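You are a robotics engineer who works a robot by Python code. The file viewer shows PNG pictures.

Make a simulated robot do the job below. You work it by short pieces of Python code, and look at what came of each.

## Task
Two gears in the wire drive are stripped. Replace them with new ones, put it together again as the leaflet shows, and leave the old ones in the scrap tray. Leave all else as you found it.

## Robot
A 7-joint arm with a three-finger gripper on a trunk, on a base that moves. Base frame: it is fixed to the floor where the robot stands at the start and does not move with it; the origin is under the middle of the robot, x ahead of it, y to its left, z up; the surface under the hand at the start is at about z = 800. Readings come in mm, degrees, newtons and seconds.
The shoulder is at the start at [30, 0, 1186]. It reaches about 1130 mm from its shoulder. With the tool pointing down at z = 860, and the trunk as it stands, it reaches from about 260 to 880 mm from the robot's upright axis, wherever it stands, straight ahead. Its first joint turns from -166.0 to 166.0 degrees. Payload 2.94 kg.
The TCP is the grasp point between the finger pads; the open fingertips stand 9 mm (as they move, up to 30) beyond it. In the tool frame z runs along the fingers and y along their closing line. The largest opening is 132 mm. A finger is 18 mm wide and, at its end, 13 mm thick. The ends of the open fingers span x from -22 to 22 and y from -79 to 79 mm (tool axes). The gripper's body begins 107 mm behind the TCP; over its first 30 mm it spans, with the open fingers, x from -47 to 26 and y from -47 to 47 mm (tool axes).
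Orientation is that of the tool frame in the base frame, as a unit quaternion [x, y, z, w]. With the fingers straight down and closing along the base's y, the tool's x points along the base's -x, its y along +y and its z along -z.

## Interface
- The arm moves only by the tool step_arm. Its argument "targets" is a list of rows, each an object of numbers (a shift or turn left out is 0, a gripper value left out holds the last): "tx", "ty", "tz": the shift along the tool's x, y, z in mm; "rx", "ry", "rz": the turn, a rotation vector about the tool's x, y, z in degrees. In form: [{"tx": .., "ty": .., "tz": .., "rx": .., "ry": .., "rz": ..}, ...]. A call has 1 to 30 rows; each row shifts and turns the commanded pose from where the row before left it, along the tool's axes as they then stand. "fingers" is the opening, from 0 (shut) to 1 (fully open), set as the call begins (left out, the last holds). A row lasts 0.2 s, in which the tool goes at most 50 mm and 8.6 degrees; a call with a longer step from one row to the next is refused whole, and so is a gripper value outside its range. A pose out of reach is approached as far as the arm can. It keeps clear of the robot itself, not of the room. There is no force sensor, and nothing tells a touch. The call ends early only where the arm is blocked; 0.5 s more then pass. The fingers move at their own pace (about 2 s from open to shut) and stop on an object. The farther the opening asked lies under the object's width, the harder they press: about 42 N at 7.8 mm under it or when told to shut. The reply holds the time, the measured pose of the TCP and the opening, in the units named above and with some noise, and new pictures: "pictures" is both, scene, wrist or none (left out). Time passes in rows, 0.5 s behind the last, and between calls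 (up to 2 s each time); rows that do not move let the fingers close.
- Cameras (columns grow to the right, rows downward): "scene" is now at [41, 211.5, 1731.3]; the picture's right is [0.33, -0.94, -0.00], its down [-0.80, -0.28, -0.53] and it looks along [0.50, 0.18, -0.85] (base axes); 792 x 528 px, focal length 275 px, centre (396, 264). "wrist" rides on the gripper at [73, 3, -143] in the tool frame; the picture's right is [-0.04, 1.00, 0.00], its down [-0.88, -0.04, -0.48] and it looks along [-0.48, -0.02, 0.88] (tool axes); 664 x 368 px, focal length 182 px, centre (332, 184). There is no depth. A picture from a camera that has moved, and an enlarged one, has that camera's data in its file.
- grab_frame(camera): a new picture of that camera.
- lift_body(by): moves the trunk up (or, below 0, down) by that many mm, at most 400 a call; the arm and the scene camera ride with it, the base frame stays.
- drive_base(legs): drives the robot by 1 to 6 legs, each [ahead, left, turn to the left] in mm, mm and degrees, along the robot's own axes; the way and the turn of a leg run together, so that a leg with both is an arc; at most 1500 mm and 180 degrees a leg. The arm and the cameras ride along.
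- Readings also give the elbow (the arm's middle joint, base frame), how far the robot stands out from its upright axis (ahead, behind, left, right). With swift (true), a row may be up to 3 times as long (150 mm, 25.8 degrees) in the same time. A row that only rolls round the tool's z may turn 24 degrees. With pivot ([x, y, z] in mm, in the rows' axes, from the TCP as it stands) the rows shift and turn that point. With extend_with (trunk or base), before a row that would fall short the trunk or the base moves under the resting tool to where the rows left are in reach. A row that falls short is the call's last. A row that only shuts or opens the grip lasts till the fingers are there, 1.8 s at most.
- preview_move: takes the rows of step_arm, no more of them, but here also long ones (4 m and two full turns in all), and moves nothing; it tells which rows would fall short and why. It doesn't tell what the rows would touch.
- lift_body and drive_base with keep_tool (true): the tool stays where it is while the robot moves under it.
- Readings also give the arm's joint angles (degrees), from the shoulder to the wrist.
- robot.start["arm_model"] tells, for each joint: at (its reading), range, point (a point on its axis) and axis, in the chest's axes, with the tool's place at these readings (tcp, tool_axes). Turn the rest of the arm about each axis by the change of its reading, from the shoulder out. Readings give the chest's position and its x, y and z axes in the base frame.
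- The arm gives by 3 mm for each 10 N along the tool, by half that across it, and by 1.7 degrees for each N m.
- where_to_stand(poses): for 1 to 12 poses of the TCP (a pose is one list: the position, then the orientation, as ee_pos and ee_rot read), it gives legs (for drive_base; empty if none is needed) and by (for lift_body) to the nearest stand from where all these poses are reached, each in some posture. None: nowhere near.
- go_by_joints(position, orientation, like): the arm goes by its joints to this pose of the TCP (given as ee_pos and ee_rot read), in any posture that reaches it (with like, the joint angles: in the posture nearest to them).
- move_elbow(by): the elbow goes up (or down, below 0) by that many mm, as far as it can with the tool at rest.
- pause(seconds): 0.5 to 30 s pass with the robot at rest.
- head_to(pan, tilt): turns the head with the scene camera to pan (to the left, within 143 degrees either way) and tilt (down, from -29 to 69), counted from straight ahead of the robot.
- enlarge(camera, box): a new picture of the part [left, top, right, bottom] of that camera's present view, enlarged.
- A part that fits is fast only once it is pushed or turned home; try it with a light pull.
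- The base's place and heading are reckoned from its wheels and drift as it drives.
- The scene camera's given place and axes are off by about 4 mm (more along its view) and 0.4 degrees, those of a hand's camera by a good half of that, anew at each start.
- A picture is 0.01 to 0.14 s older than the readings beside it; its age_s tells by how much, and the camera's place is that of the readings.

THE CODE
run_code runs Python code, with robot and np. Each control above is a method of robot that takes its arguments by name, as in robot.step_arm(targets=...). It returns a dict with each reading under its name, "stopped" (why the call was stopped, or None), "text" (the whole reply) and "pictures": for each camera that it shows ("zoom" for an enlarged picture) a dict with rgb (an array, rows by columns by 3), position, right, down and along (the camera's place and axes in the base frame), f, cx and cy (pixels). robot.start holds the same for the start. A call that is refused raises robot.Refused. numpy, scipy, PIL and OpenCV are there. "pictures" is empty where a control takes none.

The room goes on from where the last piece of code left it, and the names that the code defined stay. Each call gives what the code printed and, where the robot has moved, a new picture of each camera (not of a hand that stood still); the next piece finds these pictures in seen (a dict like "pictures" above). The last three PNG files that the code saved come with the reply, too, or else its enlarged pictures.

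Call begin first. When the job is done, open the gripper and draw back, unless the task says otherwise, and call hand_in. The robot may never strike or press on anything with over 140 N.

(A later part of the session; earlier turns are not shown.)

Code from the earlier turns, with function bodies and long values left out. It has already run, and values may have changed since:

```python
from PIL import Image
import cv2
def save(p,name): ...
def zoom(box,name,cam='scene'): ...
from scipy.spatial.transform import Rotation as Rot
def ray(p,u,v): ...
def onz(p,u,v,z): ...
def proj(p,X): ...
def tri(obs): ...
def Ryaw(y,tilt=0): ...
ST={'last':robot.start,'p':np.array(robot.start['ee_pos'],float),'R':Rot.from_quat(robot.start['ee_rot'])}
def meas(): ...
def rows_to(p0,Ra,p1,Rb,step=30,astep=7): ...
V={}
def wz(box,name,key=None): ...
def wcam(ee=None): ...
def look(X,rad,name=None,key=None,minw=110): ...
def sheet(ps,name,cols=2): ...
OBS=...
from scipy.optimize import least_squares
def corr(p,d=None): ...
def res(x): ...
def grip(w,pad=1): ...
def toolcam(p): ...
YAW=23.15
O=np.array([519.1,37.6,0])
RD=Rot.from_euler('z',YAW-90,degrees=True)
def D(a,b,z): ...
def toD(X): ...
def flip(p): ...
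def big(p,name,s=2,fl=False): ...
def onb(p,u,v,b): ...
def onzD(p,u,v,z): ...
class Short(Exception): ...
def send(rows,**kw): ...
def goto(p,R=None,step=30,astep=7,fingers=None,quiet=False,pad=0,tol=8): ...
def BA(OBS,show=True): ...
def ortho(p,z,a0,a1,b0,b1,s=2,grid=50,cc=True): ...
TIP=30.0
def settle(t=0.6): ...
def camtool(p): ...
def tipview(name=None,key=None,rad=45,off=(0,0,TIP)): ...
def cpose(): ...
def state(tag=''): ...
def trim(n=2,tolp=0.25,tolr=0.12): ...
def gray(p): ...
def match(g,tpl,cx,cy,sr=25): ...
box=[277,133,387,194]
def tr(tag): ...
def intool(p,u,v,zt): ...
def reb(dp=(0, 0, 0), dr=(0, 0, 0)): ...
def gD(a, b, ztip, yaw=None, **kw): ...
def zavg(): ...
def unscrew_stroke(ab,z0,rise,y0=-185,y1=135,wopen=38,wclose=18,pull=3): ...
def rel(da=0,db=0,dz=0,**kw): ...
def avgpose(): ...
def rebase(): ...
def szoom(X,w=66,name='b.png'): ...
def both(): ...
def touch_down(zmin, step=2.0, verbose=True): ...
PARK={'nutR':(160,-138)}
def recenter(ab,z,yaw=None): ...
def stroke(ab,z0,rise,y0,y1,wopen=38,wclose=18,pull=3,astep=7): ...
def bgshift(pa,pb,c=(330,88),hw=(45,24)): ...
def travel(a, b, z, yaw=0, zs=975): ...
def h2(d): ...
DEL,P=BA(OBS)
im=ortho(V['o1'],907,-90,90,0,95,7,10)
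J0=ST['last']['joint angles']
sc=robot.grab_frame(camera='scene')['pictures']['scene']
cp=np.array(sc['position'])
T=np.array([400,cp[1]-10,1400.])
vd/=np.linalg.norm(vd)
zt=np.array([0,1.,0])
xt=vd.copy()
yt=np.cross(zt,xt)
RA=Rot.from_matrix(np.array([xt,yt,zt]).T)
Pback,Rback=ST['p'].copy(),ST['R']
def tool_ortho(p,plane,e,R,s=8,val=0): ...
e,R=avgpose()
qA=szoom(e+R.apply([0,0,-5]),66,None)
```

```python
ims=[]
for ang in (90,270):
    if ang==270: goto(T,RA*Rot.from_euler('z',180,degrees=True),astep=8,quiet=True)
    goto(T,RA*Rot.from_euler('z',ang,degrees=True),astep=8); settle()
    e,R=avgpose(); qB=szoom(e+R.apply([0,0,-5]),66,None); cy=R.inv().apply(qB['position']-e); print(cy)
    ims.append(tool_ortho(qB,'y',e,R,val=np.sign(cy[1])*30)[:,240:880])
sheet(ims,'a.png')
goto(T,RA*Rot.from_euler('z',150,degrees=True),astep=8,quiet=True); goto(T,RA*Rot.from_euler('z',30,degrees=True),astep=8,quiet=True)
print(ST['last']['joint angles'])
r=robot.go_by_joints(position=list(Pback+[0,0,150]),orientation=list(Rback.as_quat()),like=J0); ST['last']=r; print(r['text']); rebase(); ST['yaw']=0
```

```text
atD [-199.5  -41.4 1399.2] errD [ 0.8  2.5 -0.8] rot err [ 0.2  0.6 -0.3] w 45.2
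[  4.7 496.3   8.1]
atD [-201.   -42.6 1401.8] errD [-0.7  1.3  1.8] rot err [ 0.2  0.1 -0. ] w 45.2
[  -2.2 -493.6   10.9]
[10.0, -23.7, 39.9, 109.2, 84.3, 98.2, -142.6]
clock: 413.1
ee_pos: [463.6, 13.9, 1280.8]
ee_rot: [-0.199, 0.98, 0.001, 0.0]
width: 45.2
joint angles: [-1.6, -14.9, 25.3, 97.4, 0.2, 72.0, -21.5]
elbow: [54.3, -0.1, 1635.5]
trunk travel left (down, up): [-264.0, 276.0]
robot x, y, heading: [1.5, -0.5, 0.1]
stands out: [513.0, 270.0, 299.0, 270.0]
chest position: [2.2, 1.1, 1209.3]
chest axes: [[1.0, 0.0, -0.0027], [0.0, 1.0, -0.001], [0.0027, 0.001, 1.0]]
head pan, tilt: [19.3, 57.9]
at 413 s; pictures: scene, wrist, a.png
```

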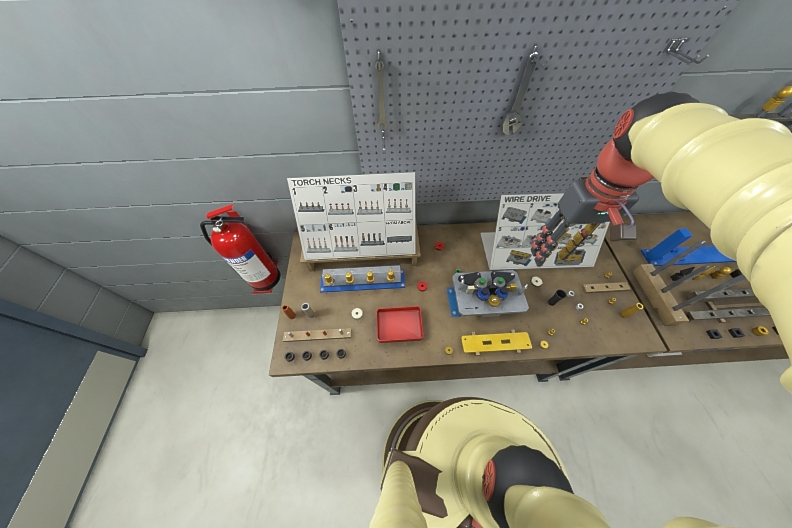

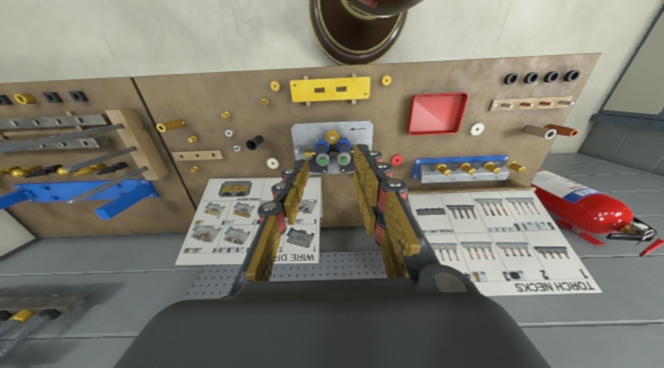

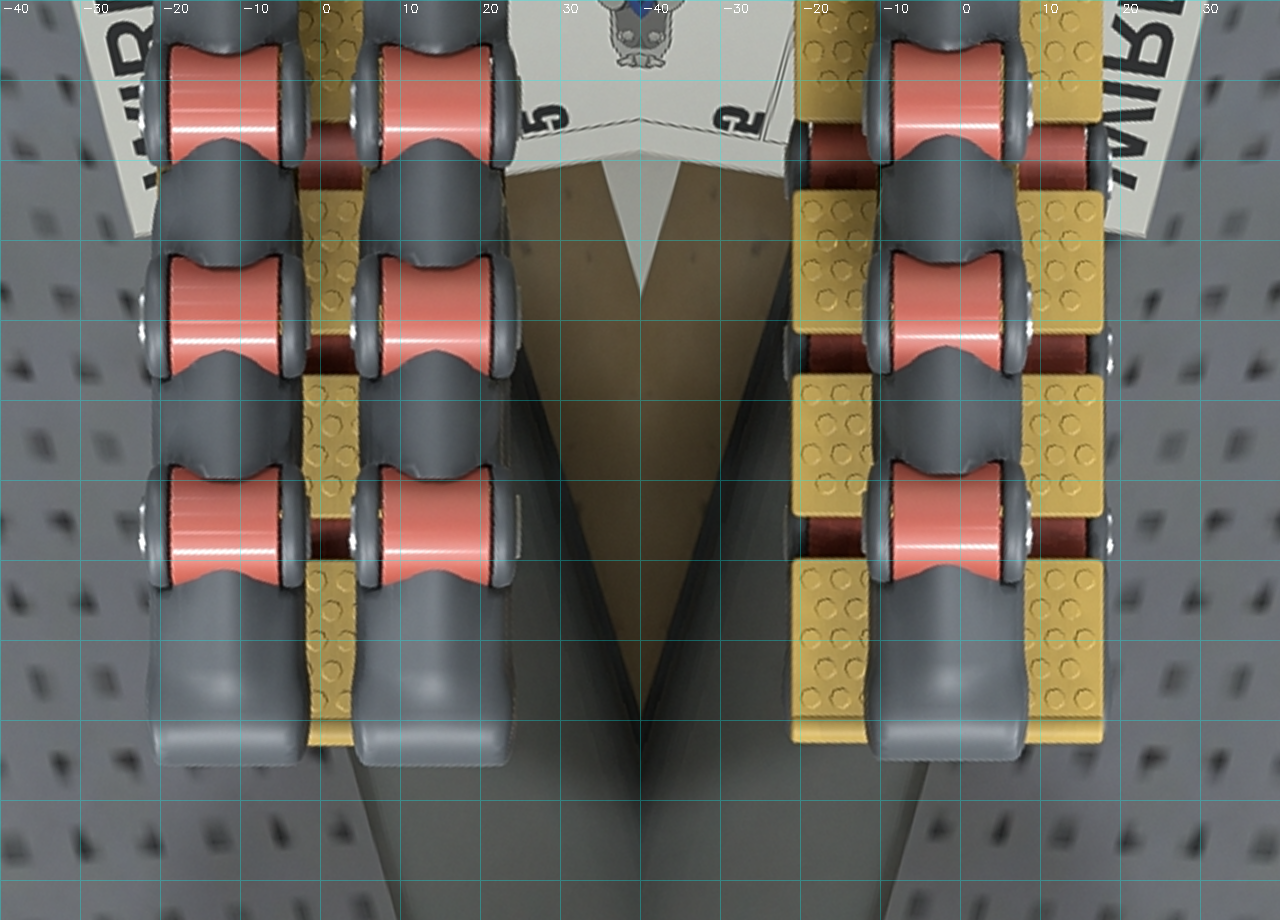

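```python
SH=dict(FL=(-32,24.2),FR=(32,24.1),RL=(-32,64.2),RR=(32,64.1),M=(0,0.2))
def obstacles(present):
    ob=[('b',-10.3,10.2,38.5,50.4,874,913.2,'cguide'),('b',-84.7,-64,38.5,50.5,874,913.3,'lguide'),('b',64,84.5,38.4,50.3,874,913.3,'rguide')]
    for sg in(-1,1):
        for a,r in[(53.5,2.2),(56,2.8),(58.5,3.4),(61,4),(63,4.5)]: ob.append(('c',sg*a,44.5,r,898.3-r,898.3+r,'nozzle'))
        ob.append(('c',sg*30,110.5,3,874,888,'pin'));ob.append(('c',sg*92,98.3,5,874,896,'pin'))
    ob+=[('c',-104,61,6,874,945,'post'),('c',104,28,6,874,945,'post')]
    for k,(a,b) in SH.items():
        ob.append(('c',a,b,5,874,905 if k=='M' else 917,'shaft'+k)); ob.append(('c',a,b,12,874,884,'collar'+k))
        if 'g'+k in present: ob.append(('c',a,b,21.3,884,895,'g'+k))
        if k=='M':
            if 'gM' in present: ob.append(('c',a,b,10.5,895,903,'gM'))
            continue
        if 'r'+k in present: ob.append(('c',a,b,19.7,895,906,'r'+k))
        if 'c'+k in present: ob.append(('c',a,b,12.4 if k[0]=='F' else 9.2,906,923.7,'c'+k))
    return ob
def thick(h): return np.interp(h,[0,2,5,12,24,27,37,40,60],[10,12,13,14,17,20,20,18.5,19])
def clearance(c,yaw,s,w,ztip,ob,skip):
    # tool axes in drive frame; s = part's x in the tool frame
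    R=RD.inv()*Ryaw(YAW+yaw); ex=R.apply([1,0,0])[:2]; ey=R.apply([0,1,0])[:2]; o=np.array(c)-s*ex
    best=(99,'')
    for b in ob:
        if b[-1] in skip: continue
        zt=b[-2]
        if zt<=ztip-1.0: continue
        t=thick(zt-ztip)
        for xc,sg in[(0,-1),(13,1),(-13,1)]:
            y0,y1=sorted([sg*w/2,sg*(w/2+t)]); x0,x1=xc-9.6,xc+9.6
            if b[0]=='c':
                q=np.array(b[1:3])-o; x,y=q@ex,q@ey
                dx,dy=max(x0-x,x-x1),max(y0-y,y-y1)
                d=(np.hypot(max(dx,0),max(dy,0)) if max(dx,dy)>0 else max(dx,dy))-b[3]
            else:
                Q=np.array([[b[1],b[3]],[b[2],b[3]],[b[2],b[4]],[b[1],b[4]]])-o; x,y=Q@ex,Q@ey
                F=np.array([o+ex*i+ey*j for i in(x0,x1) for j in(y0,y1)])
                d=max(x0-x.max(),x.min()-x1,y0-y.max(),y.min()-y1,b[1]-F[:,0].max(),F[:,0].min()-b[2],b[3]-F[:,1].max(),F[:,1].min()-b[4])
            if d<best[0]: best=(d,b[-1])
    return best
def search(k,w,ztip,present,skip,ss=(0,),top=2):
    ob=obstacles(present)
    for s in ss:
        L=sorted([(clearance(SH[k],y,s,w,ztip,ob,skip),y) for y in range(-180,180,2)],reverse=True); out=[]
        for c,y in L:
            if all(abs((y-y2+180)%360-180)>30 for _,y2 in out): out.append((c,y))
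            if len(out)==top: break
        print(k,skip[0],'w',w,'z',ztip,'s',s,[(round(c[0],1),c[1],y) for c,y in out])
G=['gFL','gFR','gRL','gRR','gM'];RO=['rFL','rFR','rRL','rRR'];CA=['cFL','cFR','cRL','cRR']
for k in['RL','RR']: search(k,26,909,G+RO+CA,['c'+k,'shaft'+k])
for k in['FL','FR']: search(k,32,910,G+RO+CA[:2],['c'+k,'shaft'+k])
for k in['FL','FR','RL','RR']: search(k,44,897,G+RO,['r'+k,'shaft'+k],ss=(0,-3,3,-6,6),top=1)
for k in['FL','RR']: search(k,46,886,G,['g'+k,'shaft'+k],ss=(0,-3,3,-6,6,-8,8),top=1)
print('no brass');search('FL',46,886,G[:4],['gFL','shaftFL'],ss=(0,-3,3,-6,6,-8,8),top=1)
```

```text
RL cRL w 26 z 909 s 0 [(np.float64(6.6), 'cguide', -136), (np.float64(6.4), 'cguide', 6)]
RR cRR w 26 z 909 s 0 [(np.float64(6.5), 'cguide', -44), (np.float64(6.3), 'cguide', 174)]
FL cFL w 32 z 910 s 0 [(np.float64(8.1), 'lguide', 124), (np.float64(6.8), 'lguide', -22)]
FR cFR w 32 z 910 s 0 [(np.float64(8.1), 'rguide', 56), (np.float64(6.8), 'rguide', -158)]
FL rFL w 44 z 897 s 0 [(np.float64(-2.8), 'cguide', 12)]
FL rFL w 44 z 897 s -3 [(np.float64(0.1), 'cguide', 12)]
FL rFL w 44 z 897 s 3 [(np.float64(-5.1), 'nozzle', 148)]
FL rFL w 44 z 897 s -6 [(np.float64(3.1), 'cguide', 12)]
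FL rFL w 44 z 897 s 6 [(np.float64(-5.1), 'gM', 152)]
FR rFR w 44 z 897 s 0 [(np.float64(-2.7), 'cguide', 168)]
FR rFR w 44 z 897 s -3 [(np.float64(-5.0), 'nozzle', 32)]
FR rFR w 44 z 897 s 3 [(np.float64(0.2), 'cguide', 168)]
FR rFR w 44 z 897 s -6 [(np.float64(-5.0), 'gM', 28)]
FR rFR w 44 z 897 s 6 [(np.float64(3.2), 'cguide', 168)]
RL rRL w 44 z 897 s 0 [(np.float64(-2.8), 'cguide', -166)]
RL rRL w 44 z 897 s -3 [(np.float64(-0.8), 'cguide', -168)]
RL rRL w 44 z 897 s 3 [(np.float64(-0.4), 'cguide', -12)]
RL rRL w 44 z 897 s -6 [(np.float64(2.1), 'cguide', -168)]
RL rRL w 44 z 897 s 6 [(np.float64(2.6), 'cguide', -12)]
RR rRR w 44 z 897 s 0 [(np.float64(-2.9), 'cguide', -14)]
RR rRR w 44 z 897 s -3 [(np.float64(-0.5), 'rguide', -170)]
RR rRR w 44 z 897 s 3 [(np.float64(-0.9), 'cguide', -12)]
RR rRR w 44 z 897 s -6 [(np.float64(2.5), 'rguide', -170)]
RR rRR w 44 z 897 s 6 [(np.float64(2.0), 'cguide', -12)]
FL gFL w 46 z 886 s 0 [(np.float64(-3.0), 'lguide', 10)]
FL gFL w 46 z 886 s -3 [(np.float64(-2.9), 'gM', 14)]
FL gFL w 46 z 886 s 3 [(np.float64(-6.0), 'lguide', 10)]
FL gFL w 46 z 886 s -6 [(np.float64(-3.8), 'cguide', 20)]
FL gFL w 46 z 886 s 6 [(np.float64(-8.1), 'gRL', 44)]
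FL gFL w 46 z 886 s -8 [(np.float64(-4.5), 'gM', 22)]
FL gFL w 46 z 886 s 8 [(np.float64(-7.4), 'gM', -14)]
RR gRR w 46 z 886 s 0 [(np.float64(-3.5), 'rguide', -170)]
RR gRR w 46 z 886 s -3 [(np.float64(-0.5), 'rguide', -170)]
RR gRR w 46 z 886 s 3 [(np.float64(-1.6), 'rguide', -12)]
RR gRR w 46 z 886 s -6 [(np.float64(2.5), 'rguide', -170)]
RR gRR w 46 z 886 s 6 [(np.float64(1.3), 'cguide', -10)]
RR gRR w 46 z 886 s -8 [(np.float64(4.5), 'rguide', -170)]
RR gRR w 46 z 886 s 8 [(np.float64(3.3), 'cguide', -10)]
no brass
FL gFL w 46 z 886 s 0 [(np.float64(-3.0), 'lguide', 10)]
FL gFL w 46 z 886 s -3 [(np.float64(0.0), 'lguide', 10)]
FL gFL w 46 z 886 s 3 [(np.float64(-5.9), 'shaftM', 162)]
FL gFL w 46 z 886 s -6 [(np.float64(3.0), 'lguide', 10)]
FL gFL w 46 z 886 s 6 [(np.float64(-5.1), 'lguide', 158)]
FL gFL w 46 z 886 s -8 [(np.float64(5.0), 'lguide', 10)]
FL gFL w 46 z 886 s 8 [(np.float64(-3.9), 'shaftM', 158)]
at 413 s; pictures: none, as the robot has not moved
```

```python
def fitcam(p,obs,rs=0.08,ps=1.0,px=0.6):
    c0=corr(p); ns=list(obs); X=np.array([P[n] for n in ns]); U=np.array([obs[n] for n in ns]); sc=px*max(1,p['f']/700)
    def cam(x):
        c=corr(c0,np.r_[0,0,0,x[3:]]); c['position']=c['position']+x[:3]; return c
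    s=least_squares(lambda x:np.r_[((proj(cam(x),X)-U)/sc).ravel(),x[:3]/ps,x[3:]/rs],np.zeros(6),loss='soft_l1',f_scale=1.5)
    return cam(s.x),s.x,np.linalg.norm(proj(cam(s.x),X)-U,axis=1)
for k in OBS: V[k]['fit']=fitcam(V[k],OBS[k])[0]
LM=['Li','Lo','Ri','Ro','atail','atip','sA','sB','c1','c2','c3','c4','e1','e2','e3','e4','y1','y2','y3','y4','yn','en','pin']
def patch(g,c,X,r,s=6):
    n=int(r*s); aa,bb=np.meshgrid(np.arange(-n,n+1)/s,np.arange(-n,n+1)/s)
    uv=proj(c,X+np.stack([aa.ravel(),bb.ravel(),0*aa.ravel()],1)).astype('float32').reshape(*aa.shape,2)
    if uv.min()<0 or uv[...,0].max()>g.shape[1]-1 or uv[...,1].max()>g.shape[0]-1: return None
    return cv2.remap(g,uv[...,0],uv[...,1],cv2.INTER_LINEAR)
def f32(p): return np.asarray(p['rgb']).astype('float32')
REF={n:[k for k in OBS if n in OBS[k] and k[0]=='o' or (n in OBS[k] and n in('atip','atail','sA','sB','Li','Ri','Lo','Ro'))] for n in LM}
def findlm(p,c,r=4.5,sr=3.5,thr=0.8):
    g=f32(p); obs={}
    for n in LM:
        X=P[n]; big_=patch(g,c,X,r+sr)
        if big_ is None: continue
        d=X-c['position']; d/=np.linalg.norm(d)
        ks=sorted(REF[n],key=lambda k:-np.dot(d,(X-V[k]['fit']['position'])/np.linalg.norm(X-V[k]['fit']['position'])))[:3]
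        best=None
        for k in ks:
            t=patch(f32(V[k]),V[k]['fit'],X,r)
            if t is None: continue
            m=cv2.matchTemplate(big_,t,cv2.TM_CCOEFF_NORMED); j,i=np.unravel_index(m.argmax(),m.shape)
            if not(0<i<m.shape[1]-1 and 0<j<m.shape[0]-1): continue
            dx=0.5*(m[j,i-1]-m[j,i+1])/(m[j,i-1]-2*m[j,i]+m[j,i+1]); dy=0.5*(m[j-1,i]-m[j+1,i])/(m[j-1,i]-2*m[j,i]+m[j+1,i])
            h=(m.shape[0]-1)/2
            if best is None or m.max()>best[0]: best=(m.max(),(i+dx-h)/6,(j+dy-h)/6)
        if best and best[0]>thr: obs[n]=proj(c,X+[best[1],best[2],0])
    return obs
def truetool(c):
    # tool pose from a true (corrected) camera pose
    tc=toolcam(c); Mt=np.array([tc['right'],tc['down'],tc['along']]).T; M=np.array([c['right'],c['down'],c['along']]).T
    R=Rot.from_matrix(M@Mt.T); return np.array(c['position'])-R.apply(tc['position']),R
def locate(p=None,verbose=True):
    if p is None: p=look(D(0,42,890),85,None)
    obs=findlm(p,corr(p)); c,x,r=fitcam(p,obs)
    good={n:obs[n] for n,e in zip(obs,r) if e<2.0*max(1,p['f']/700)}
    if len(good)>=3: c,x,r=fitcam(p,good)
    p['fit']=c; p['lm']=good; e,R=truetool(c); tip=toD(e+R.apply([0,0,TIP]))
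    if verbose:
        with np.printoptions(precision=2): print('locate',len(good),'/',len(obs),'rms',round(float(np.sqrt((r**2).mean())),2),'corr',RD.inv().apply(x[:3]),'tip',tip,'-cmd',tip-toD(ST['p']+ST['R'].apply([0,0,TIP])),'rot',RD.inv().apply(np.degrees((R*ST['R'].inv()).as_rotvec())))
    return p,e,R
gD(-32,64.2,960,6,quiet=True,fingers=28/132); rebase(); gD(-32,64.2,932,6,quiet=True,step=10); settle()
for i in range(3):
    p,e,R=locate(); print(list(p['lm']))
    if i<2: rel(dz=-1.5); settle()
def overlay(p,name,pts=(),circles=(),s=2):
    c=p.get('fit',None) or corr(p); im=cv2.resize(np.asarray(p['rgb']).astype('uint8'),None,fx=s,fy=s,interpolation=cv2.INTER_CUBIC)
    for X in [P[n] for n in p.get('lm',{})]+list(pts):
        u,v=(proj(c,X)+0.5)*s-0.5; cv2.drawMarker(im,(int(round(u)),int(round(v))),(255,0,0),cv2.MARKER_CROSS,9,1)
    for (a,b,z,r) in circles:
        t=np.linspace(0,2*np.pi,60); uv=(proj(c,O+RD.apply(np.stack([a+r*np.cos(t),b+r*np.sin(t),z+0*t],1)))+0.5)*s-0.5
        cv2.polylines(im,[np.round(uv*16).astype('int32')],True,(255,0,255),1,cv2.LINE_AA,4)
    if name: Image.fromarray(im).save(name)
    return im
overlay(p,'a.png',circles=[(-32,64.2,922.3,7.5),(32,64.1,922.3,7.5),(-32,24.2,923.6,12),(32,24.1,923.6,12),(32,64.1,905,19.6),(32,24.1,905,19.6)]);
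```

```text
locate 17 / 17 rms 0.69 corr [-0.54  0.31 -0.68] tip [-30.86  64.05 931.53] -cmd [ 1.14 -0.15 -0.47] rot [0.38 0.32 0.04]
['Li', 'Ri', 'Ro', 'atail', 'atip', 'c1', 'c2', 'e1', 'e2', 'e4', 'y1', 'y2', 'y3', 'y4', 'yn', 'en', 'pin']
locate 16 / 17 rms 0.65 corr [ 0.2  -0.24 -0.45] tip [-31.28  63.72 929.85] -cmd [ 0.72 -0.48 -0.65] rot [0.37 0.19 0.03]
['Li', 'Ri', 'Ro', 'atail', 'atip', 'c1', 'c2', 'e1', 'e2', 'y1', 'y2', 'y3', 'y4', 'yn', 'en', 'pin']
locate 16 / 17 rms 0.67 corr [-0.25 -0.18 -0.01] tip [-31.47  64.3  928.37] -cmd [ 0.53  0.1  -0.63] rot [0.37 0.17 0.07]
['Li', 'Ri', 'Ro', 'atail', 'atip', 'c1', 'c2', 'e1', 'e2', 'y1', 'y2', 'y3', 'y4', 'yn', 'en', 'pin']
at 420 s; pictures: scene, wrist, a.png
```

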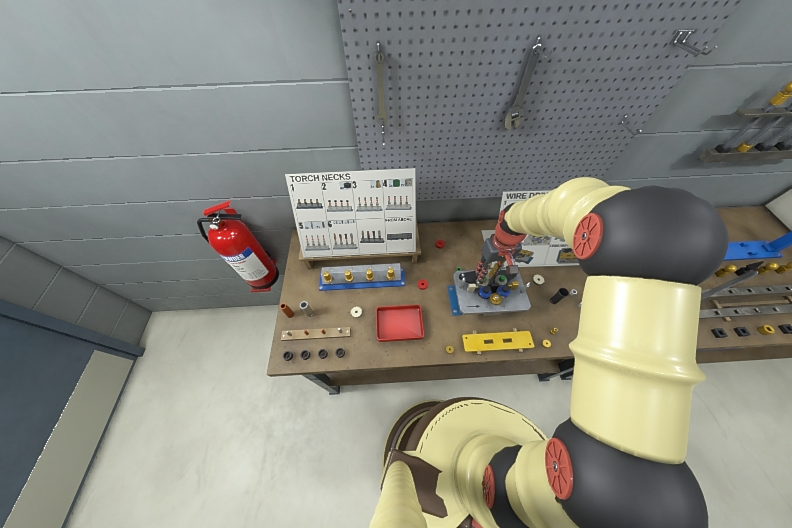

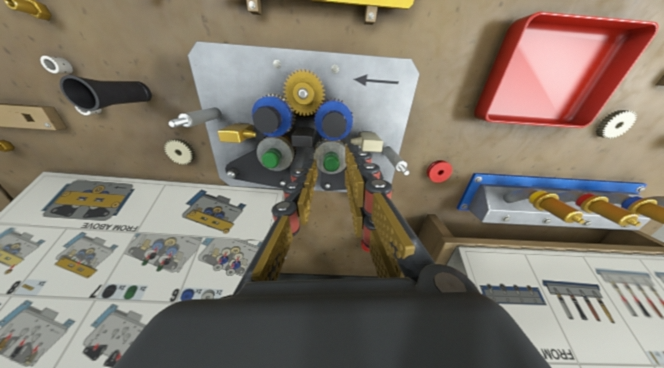

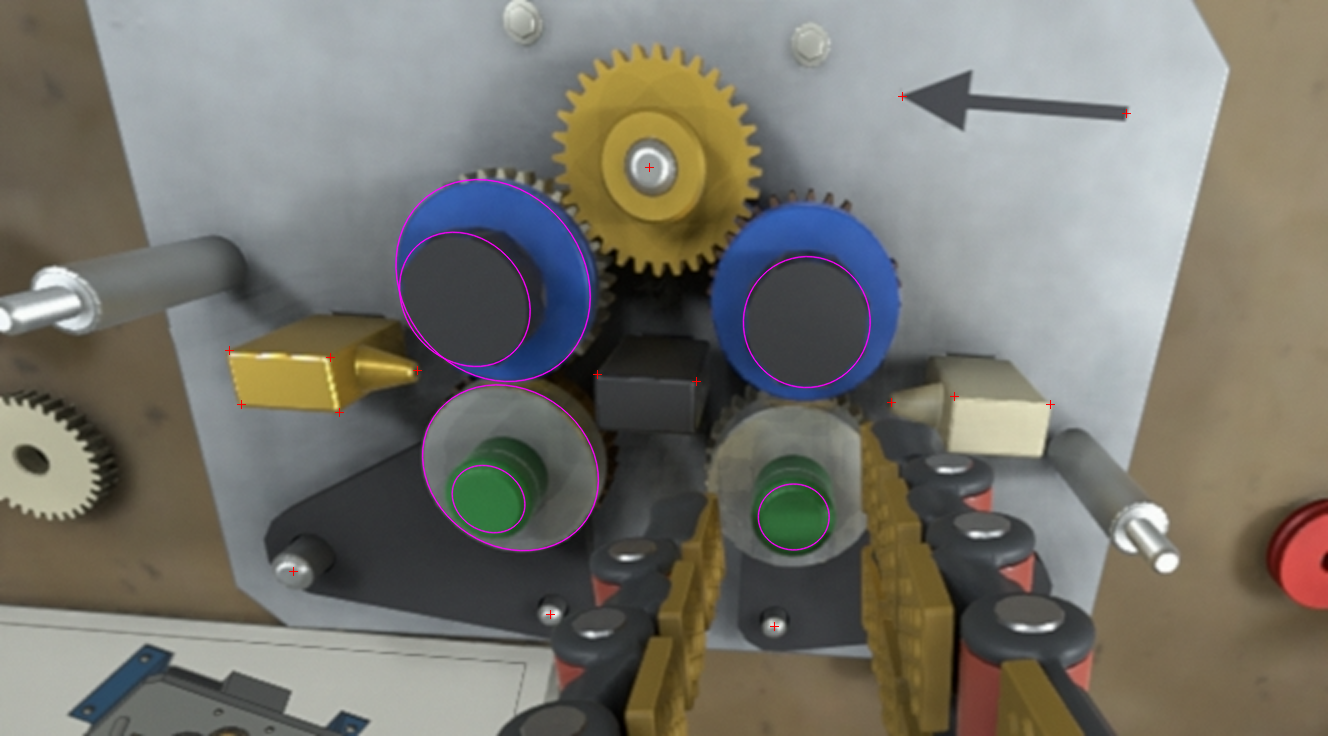

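```python
def servo(a,b,z,yaw=None,n=3,tol=0.35,verbose=True,zfix=True):
    yaw=ST['yaw'] if yaw is None else yaw
    for i in range(n+1):
        p,e,R=locate(verbose=False); tip=toD(e+R.apply([0,0,TIP])); err=tip-[a,b,z]
        rv=(R*Ryaw(YAW+yaw).inv()).as_rotvec()
        if verbose:
            with np.printoptions(precision=2): print('servo',len(p['lm']),'err',err,'rot',np.degrees(RD.inv().apply(rv)))
        assert len(p['lm'])>=4 and np.linalg.norm(err)<8
        if (np.linalg.norm(err[:2])<tol and abs(err[2])<2*tol and np.degrees(np.linalg.norm(rv))<0.6) or i==n: break
        g=0.6 if np.degrees(np.linalg.norm(rv))>0.4 else 0
        ST['R']=Rot.from_rotvec(rv*g)*Ryaw(YAW+yaw); ST['p']=D(*(np.array([a,b,z])+err*0.9))-ST['R'].apply([0,0,TIP])
        gD(a,b,z,yaw,quiet=True,pad=1); settle(0.5)
    return p,tip
def vis():
    p,e,R=locate(verbose=False); return toD(e+R.apply([0,0,TIP])),p
servo(-32,64.2,928)
gD(-32,64.2,909.5,quiet=True,step=6); settle(); servo(-32,64.2,909.5,n=1); pa=wz(box,None)
print(grip(11)); settle(); t0,_=vis(); pb=wz(box,None); print(t0)
rel(dz=3); settle(); t1,_=vis(); pc=wz(box,None); print(t1)
sheet([pa,pb,pc],'a.png')
```

```text
servo 16 err [0.54 0.1  0.37] rot [0.37 0.17 0.07]
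servo 16 err [0.55 0.08 0.38] rot [0.36 0.17 0.07]
servo 16 err [-0.42 -0.09  0.11] rot [ 0.22 -0.31  0.05]
servo 16 err [-0.41 -0.05  0.16] rot [ 0.23 -0.3   0.06]
servo 15 err [ 0.14  0.63 -0.06] rot [ 0.26 -0.3   0.04]
servo 15 err [-0.45 -0.01  0.22] rot [ 0.25 -0.32  0.07]
16.7
[-32.   64.3 909.9]
[-31.9  64.3 911.9]
at 429 s; pictures: scene, wrist, a.png
```

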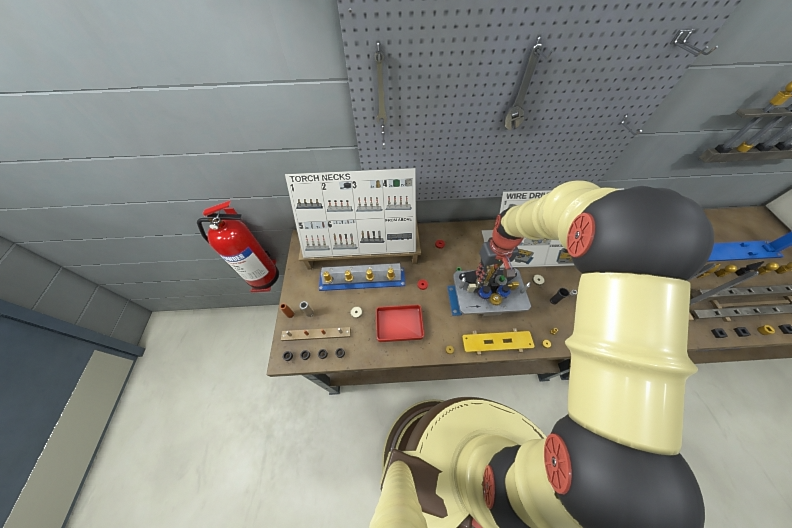

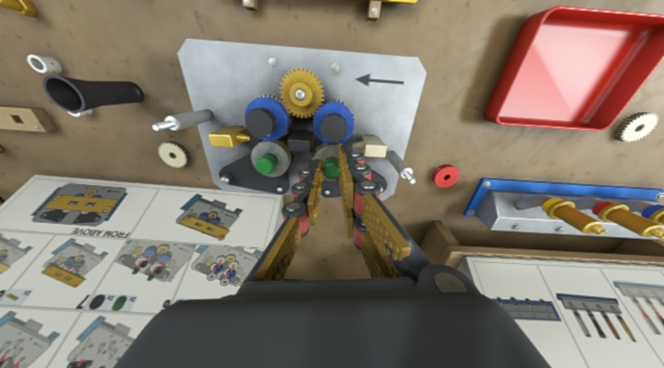

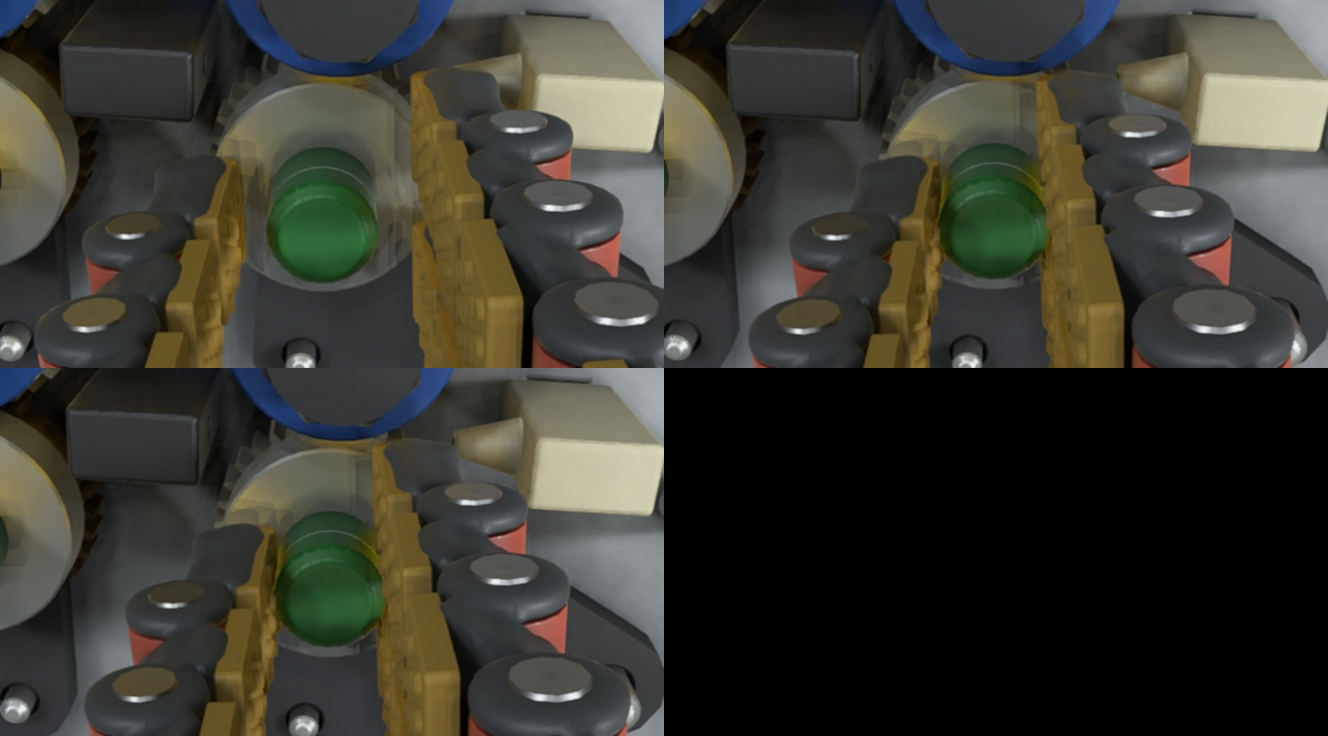

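```python
def lift_steps(total,step=3,maxlag=6):
    t0,_=vis(); z0=ST['p'][2]; n=0
    while n<total-1e-6:
        rel(dz=step); n+=step; t,p=vis(); lag=(ST['p'][2]-z0)-(t[2]-t0[2])
        print('up',n,t,'lag %.1f'%lag,len(p['lm']))
        if lag>maxlag: print('HELD'); return False
    return True
ok=lift_steps(18)
pa=wz(box,None); V['gRLheld']=pa
if ok:
    rel(dz=15,step=10); rel(db=-25); settle(); p,e,R=locate(); V['shRL0']=p; pb=look(D(-32,64,912),25,None)
    sheet([pa,pb],'a.png'); q=szoom(D(-32,50,925),33)
```

```text
up 3 [-31.8  64.4 914.8] lag 0.1 17
up 6 [-31.5  64.3 917.7] lag 0.2 17
up 9 [-32.   64.3 920.6] lag 0.3 16
up 12 [-32.   63.4 923.7] lag 0.2 16
up 15 [-31.7  63.6 927.1] lag -0.2 16
up 18 [-31.   63.2 930.5] lag -0.5 16
locate 12 / 12 rms 0.66 corr [ 0.75 -0.29 -0.91] tip [-31.03  39.05 947.7 ] -cmd [ 0.97 -0.15  2.2 ] rot [ 0.42 -0.4   0.03]
at 435 s; pictures: scene, wrist, a.png, b.png
```

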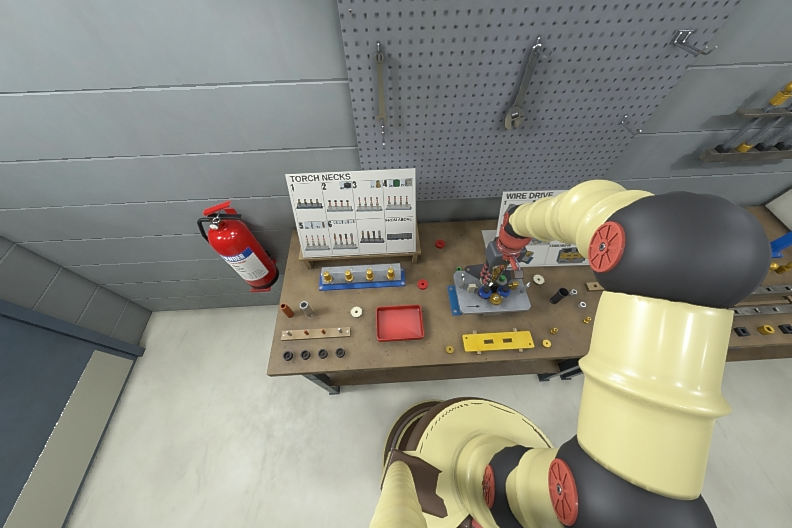

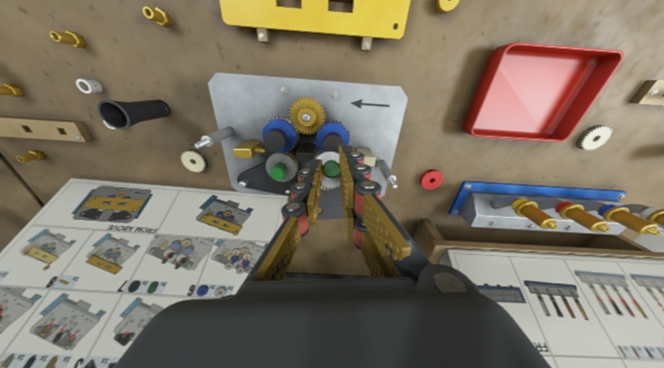

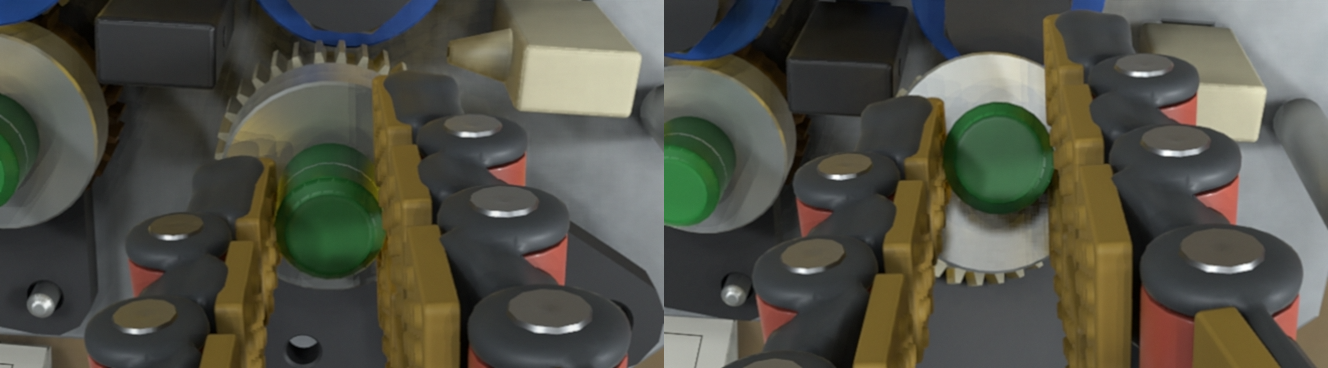

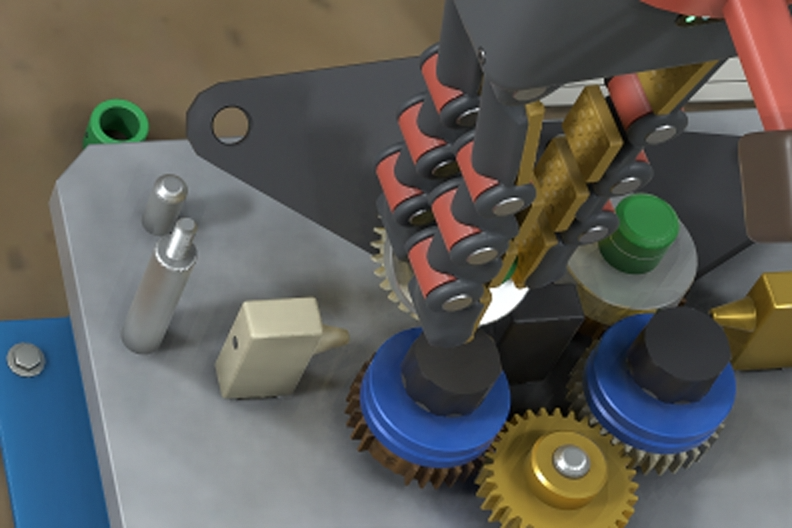

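```python
p=wz([232,110,472,243],None); big(p,'a.png')
q=szoom(D(-40,60,925),50,'b.png'); state()
```

```text
tip [-31.92  39.47 948.58] -cmd [0.08 0.27 3.08] roterr [ 0.39 -0.36  0.03] | read-cmd [ 0.44 -0.61  2.8 ] w 17.1
at 435 s; pictures: a.png, b.png
```

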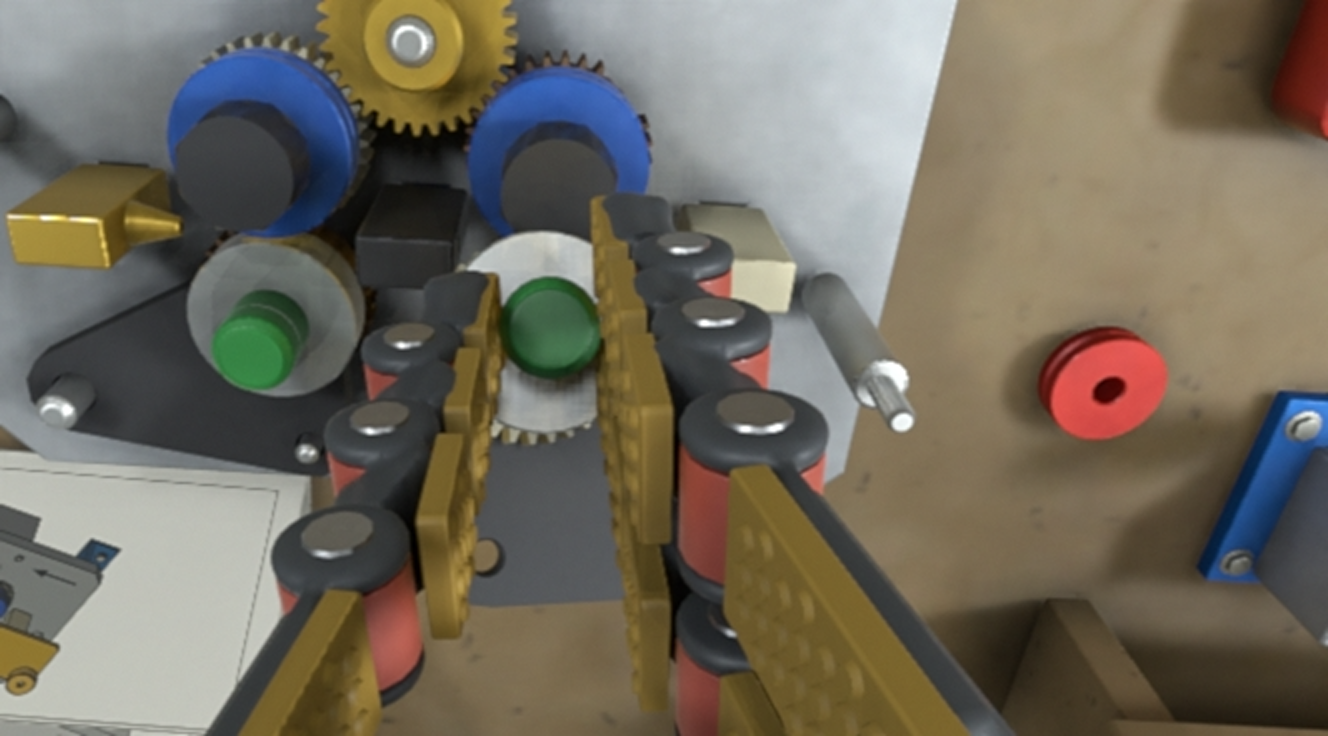

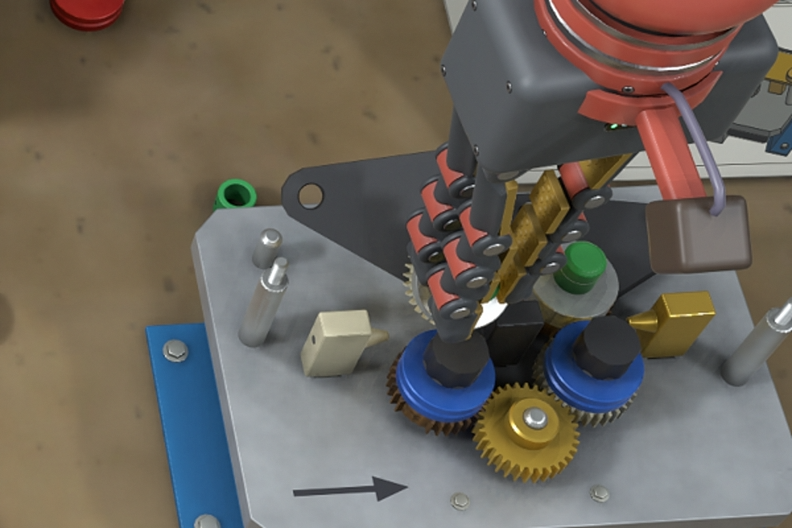

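```python
ps=[]
bx=[262,135,402,213]
for i in range(5):
    rel(db=5,dz=1.0 if i<2 else 0,step=2.5); t,p=vis(); print(t,ST['last']['width']); ps.append(wz(bx,None))
sheet(ps,'a.png'); q=szoom(D(-45,75,925),45,'b.png')
```

```text
[-31.6  43.6 947. ] 17.1
[-31.6  48.1 947.7] 17.1
[-30.6  54.  947.5] 17.1
[-31.5  58.7 947.8] 17.1
[-31.9  63.8 948.2] 17.1
at 439 s; pictures: scene, wrist, a.png, b.png
```

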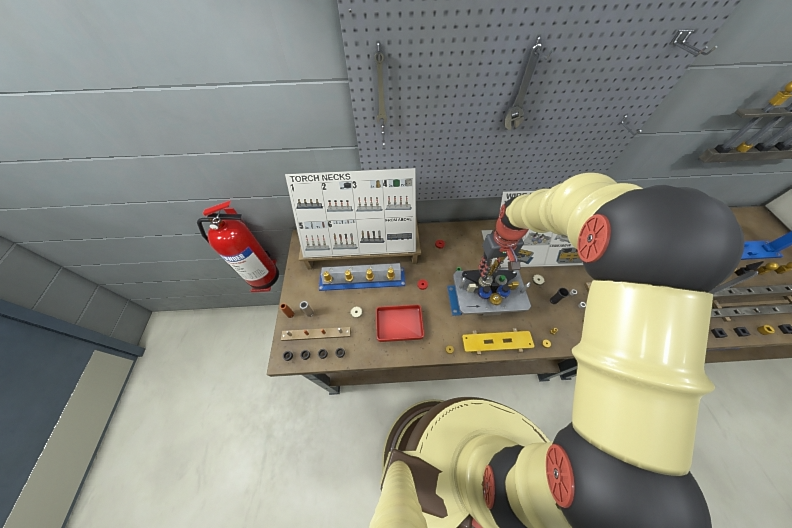

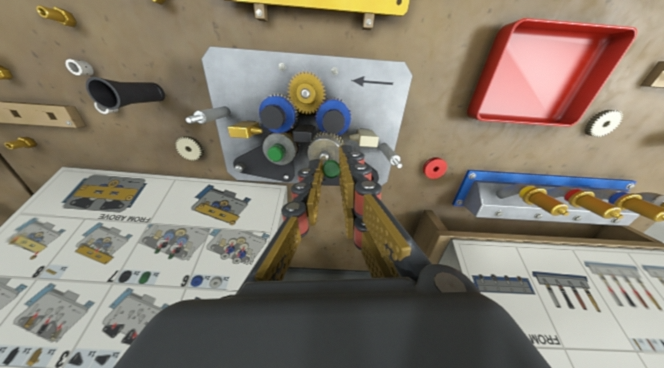

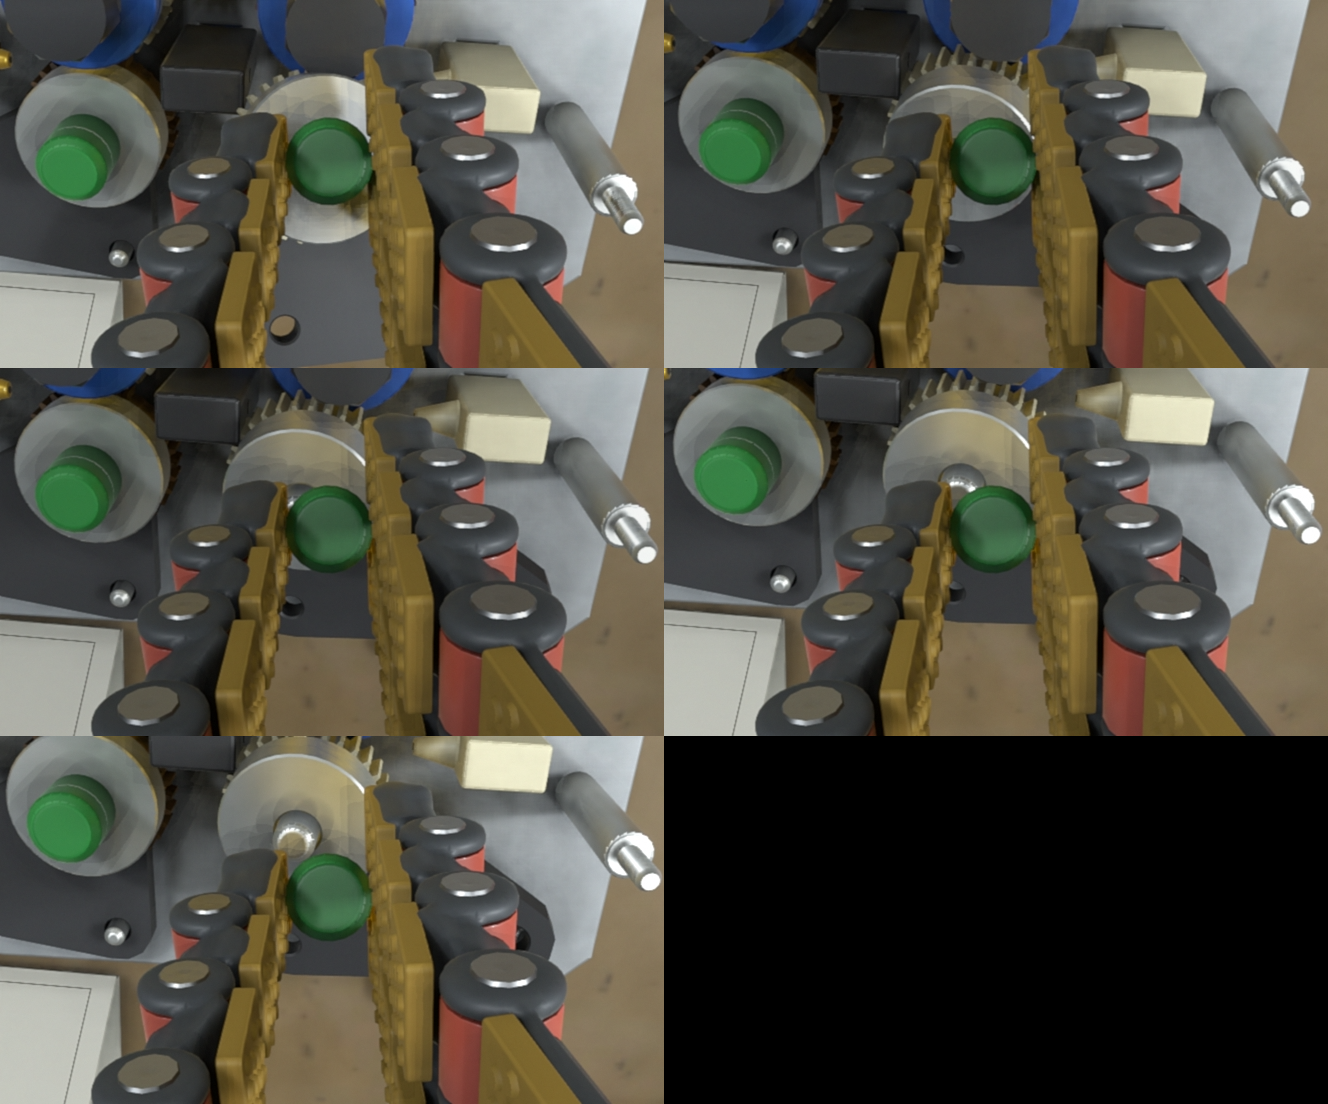

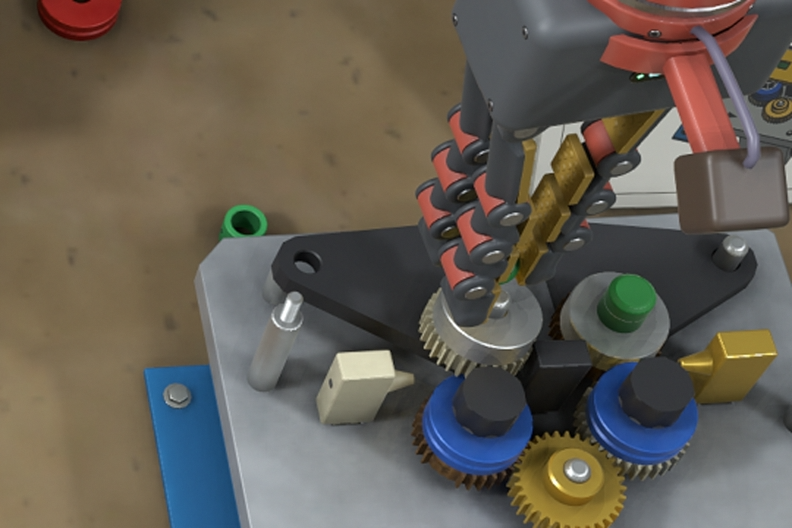

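```python
rel(dz=30,step=10); rebase()
PARK['cRL']=(-225,-138)
travel(*PARK['cRL'],825,0)
pa=wz(box,None); q=szoom(D(*PARK['cRL'],825),28,'b.png')
Rt=Ryaw(YAW,12); 
goto(D(*PARK['cRL'],816)-Rt.apply([0,0,TIP]),Rt,quiet=True,step=5,astep=4); settle(); state()
z=touch_down(800,step=1.5); print(z)
pb=wz(box,None); q=szoom(D(*PARK['cRL'],810),28,'c.png'); sheet([pa,pb],'a.png')
```

```text
tip [-225.38 -139.61  816.73] -cmd [-0.38 -1.61  0.73] roterr [-0.2   0.03  0.04] | read-cmd [-0.6  -0.02  2.29] w 17.1
cmd 813.8 cam 815.9 read 814.8  d 1.04 2.87
cmd 812.3 cam 815.0 read 814.2  d 0.95 0.78
cmd 810.8 cam 813.7 read 812.9  d 1.48 1.36
cmd 809.3 cam 810.8 read 812.6  d 3.05 1.33
cmd 807.8 cam 810.7 read 810.7  d 1.70 2.25
cmd 806.3 cam 808.8 read 807.8  d 2.15 3.20
cmd 804.8 cam 807.2 read 805.3  d 1.65 2.57
cmd 803.3 cam 806.0 read 805.4  d 1.26 1.58
cmd 801.8 cam 804.7 read 804.4  d 1.90 1.36
cmd 800.3 cam 804.5 read 804.3  d 0.14 0.10
804.4135928862017
at 455 s; pictures: scene, wrist, b.png, c.png, a.png
```

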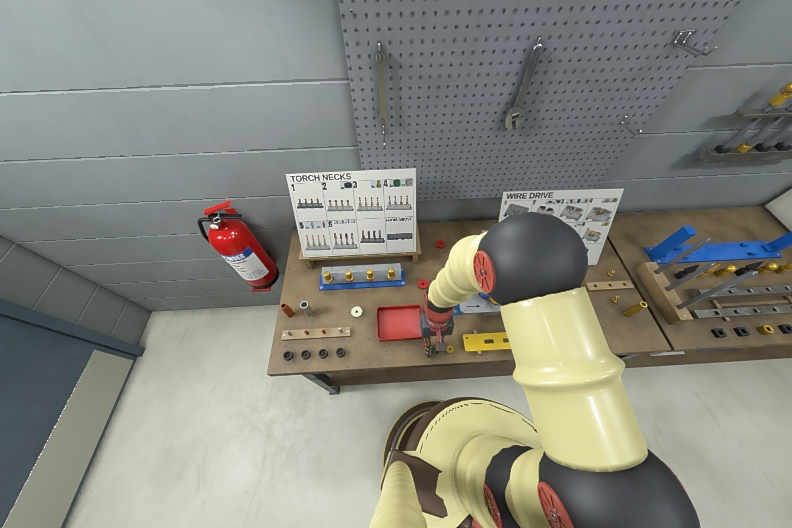

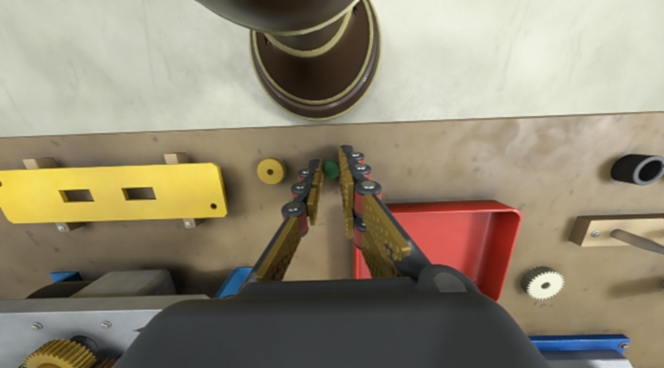

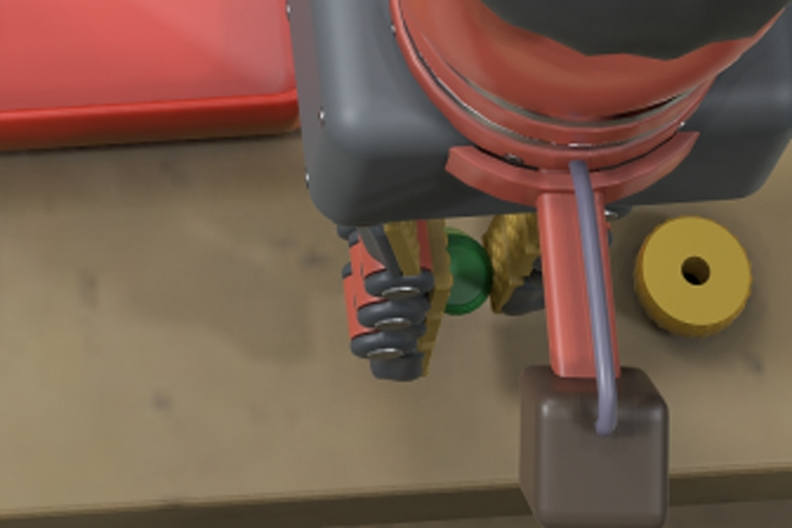

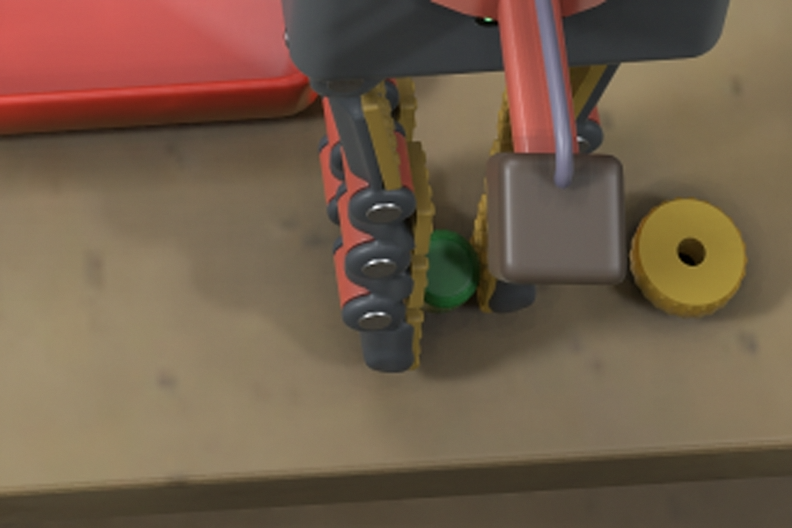

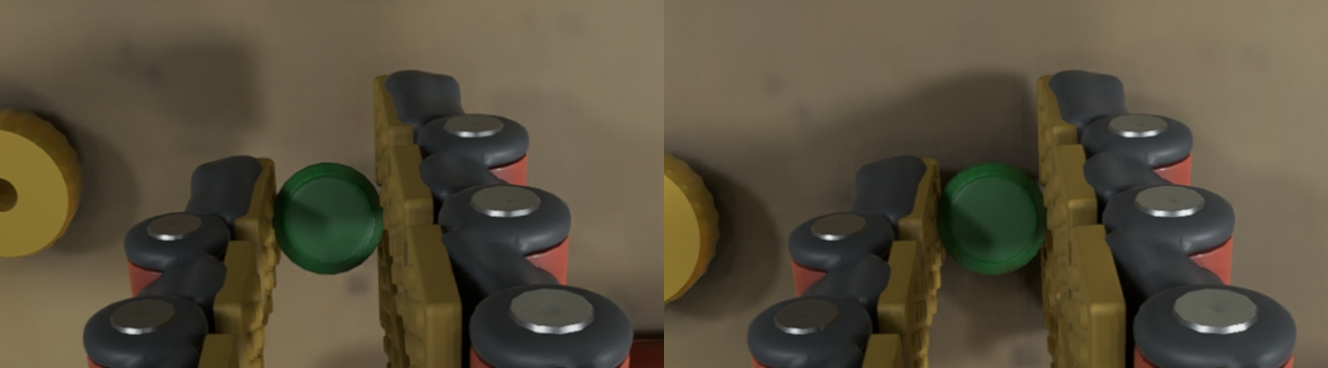

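```python
rel(dz=3.2); grip(21); settle(); pa=wz(box,None); grip(30); settle(); pb=wz(box,None)
rel(dz=25,step=10); rebase(); gD(*PARK['cRL'],835,0,quiet=True); settle(); pc=wz(box,None); V['cRLpark']=pc
sheet([pa,pb,pc],'a.png')
travel(-45,75,965,0); grip(110); settle()
p,e,R=locate(look(D(-40,65,895),62,None,'a0')); overlay(p,'b.png');
```

```text
locate 5 / 8 rms 0.93 corr [-0.47  0.2  -0.7 ] tip [-45.61  75.31 966.31] -cmd [-0.61  0.31  1.31] rot [-0.08 -0.19 -0.02]
at 470 s; pictures: scene, wrist, a.png, b.png
```

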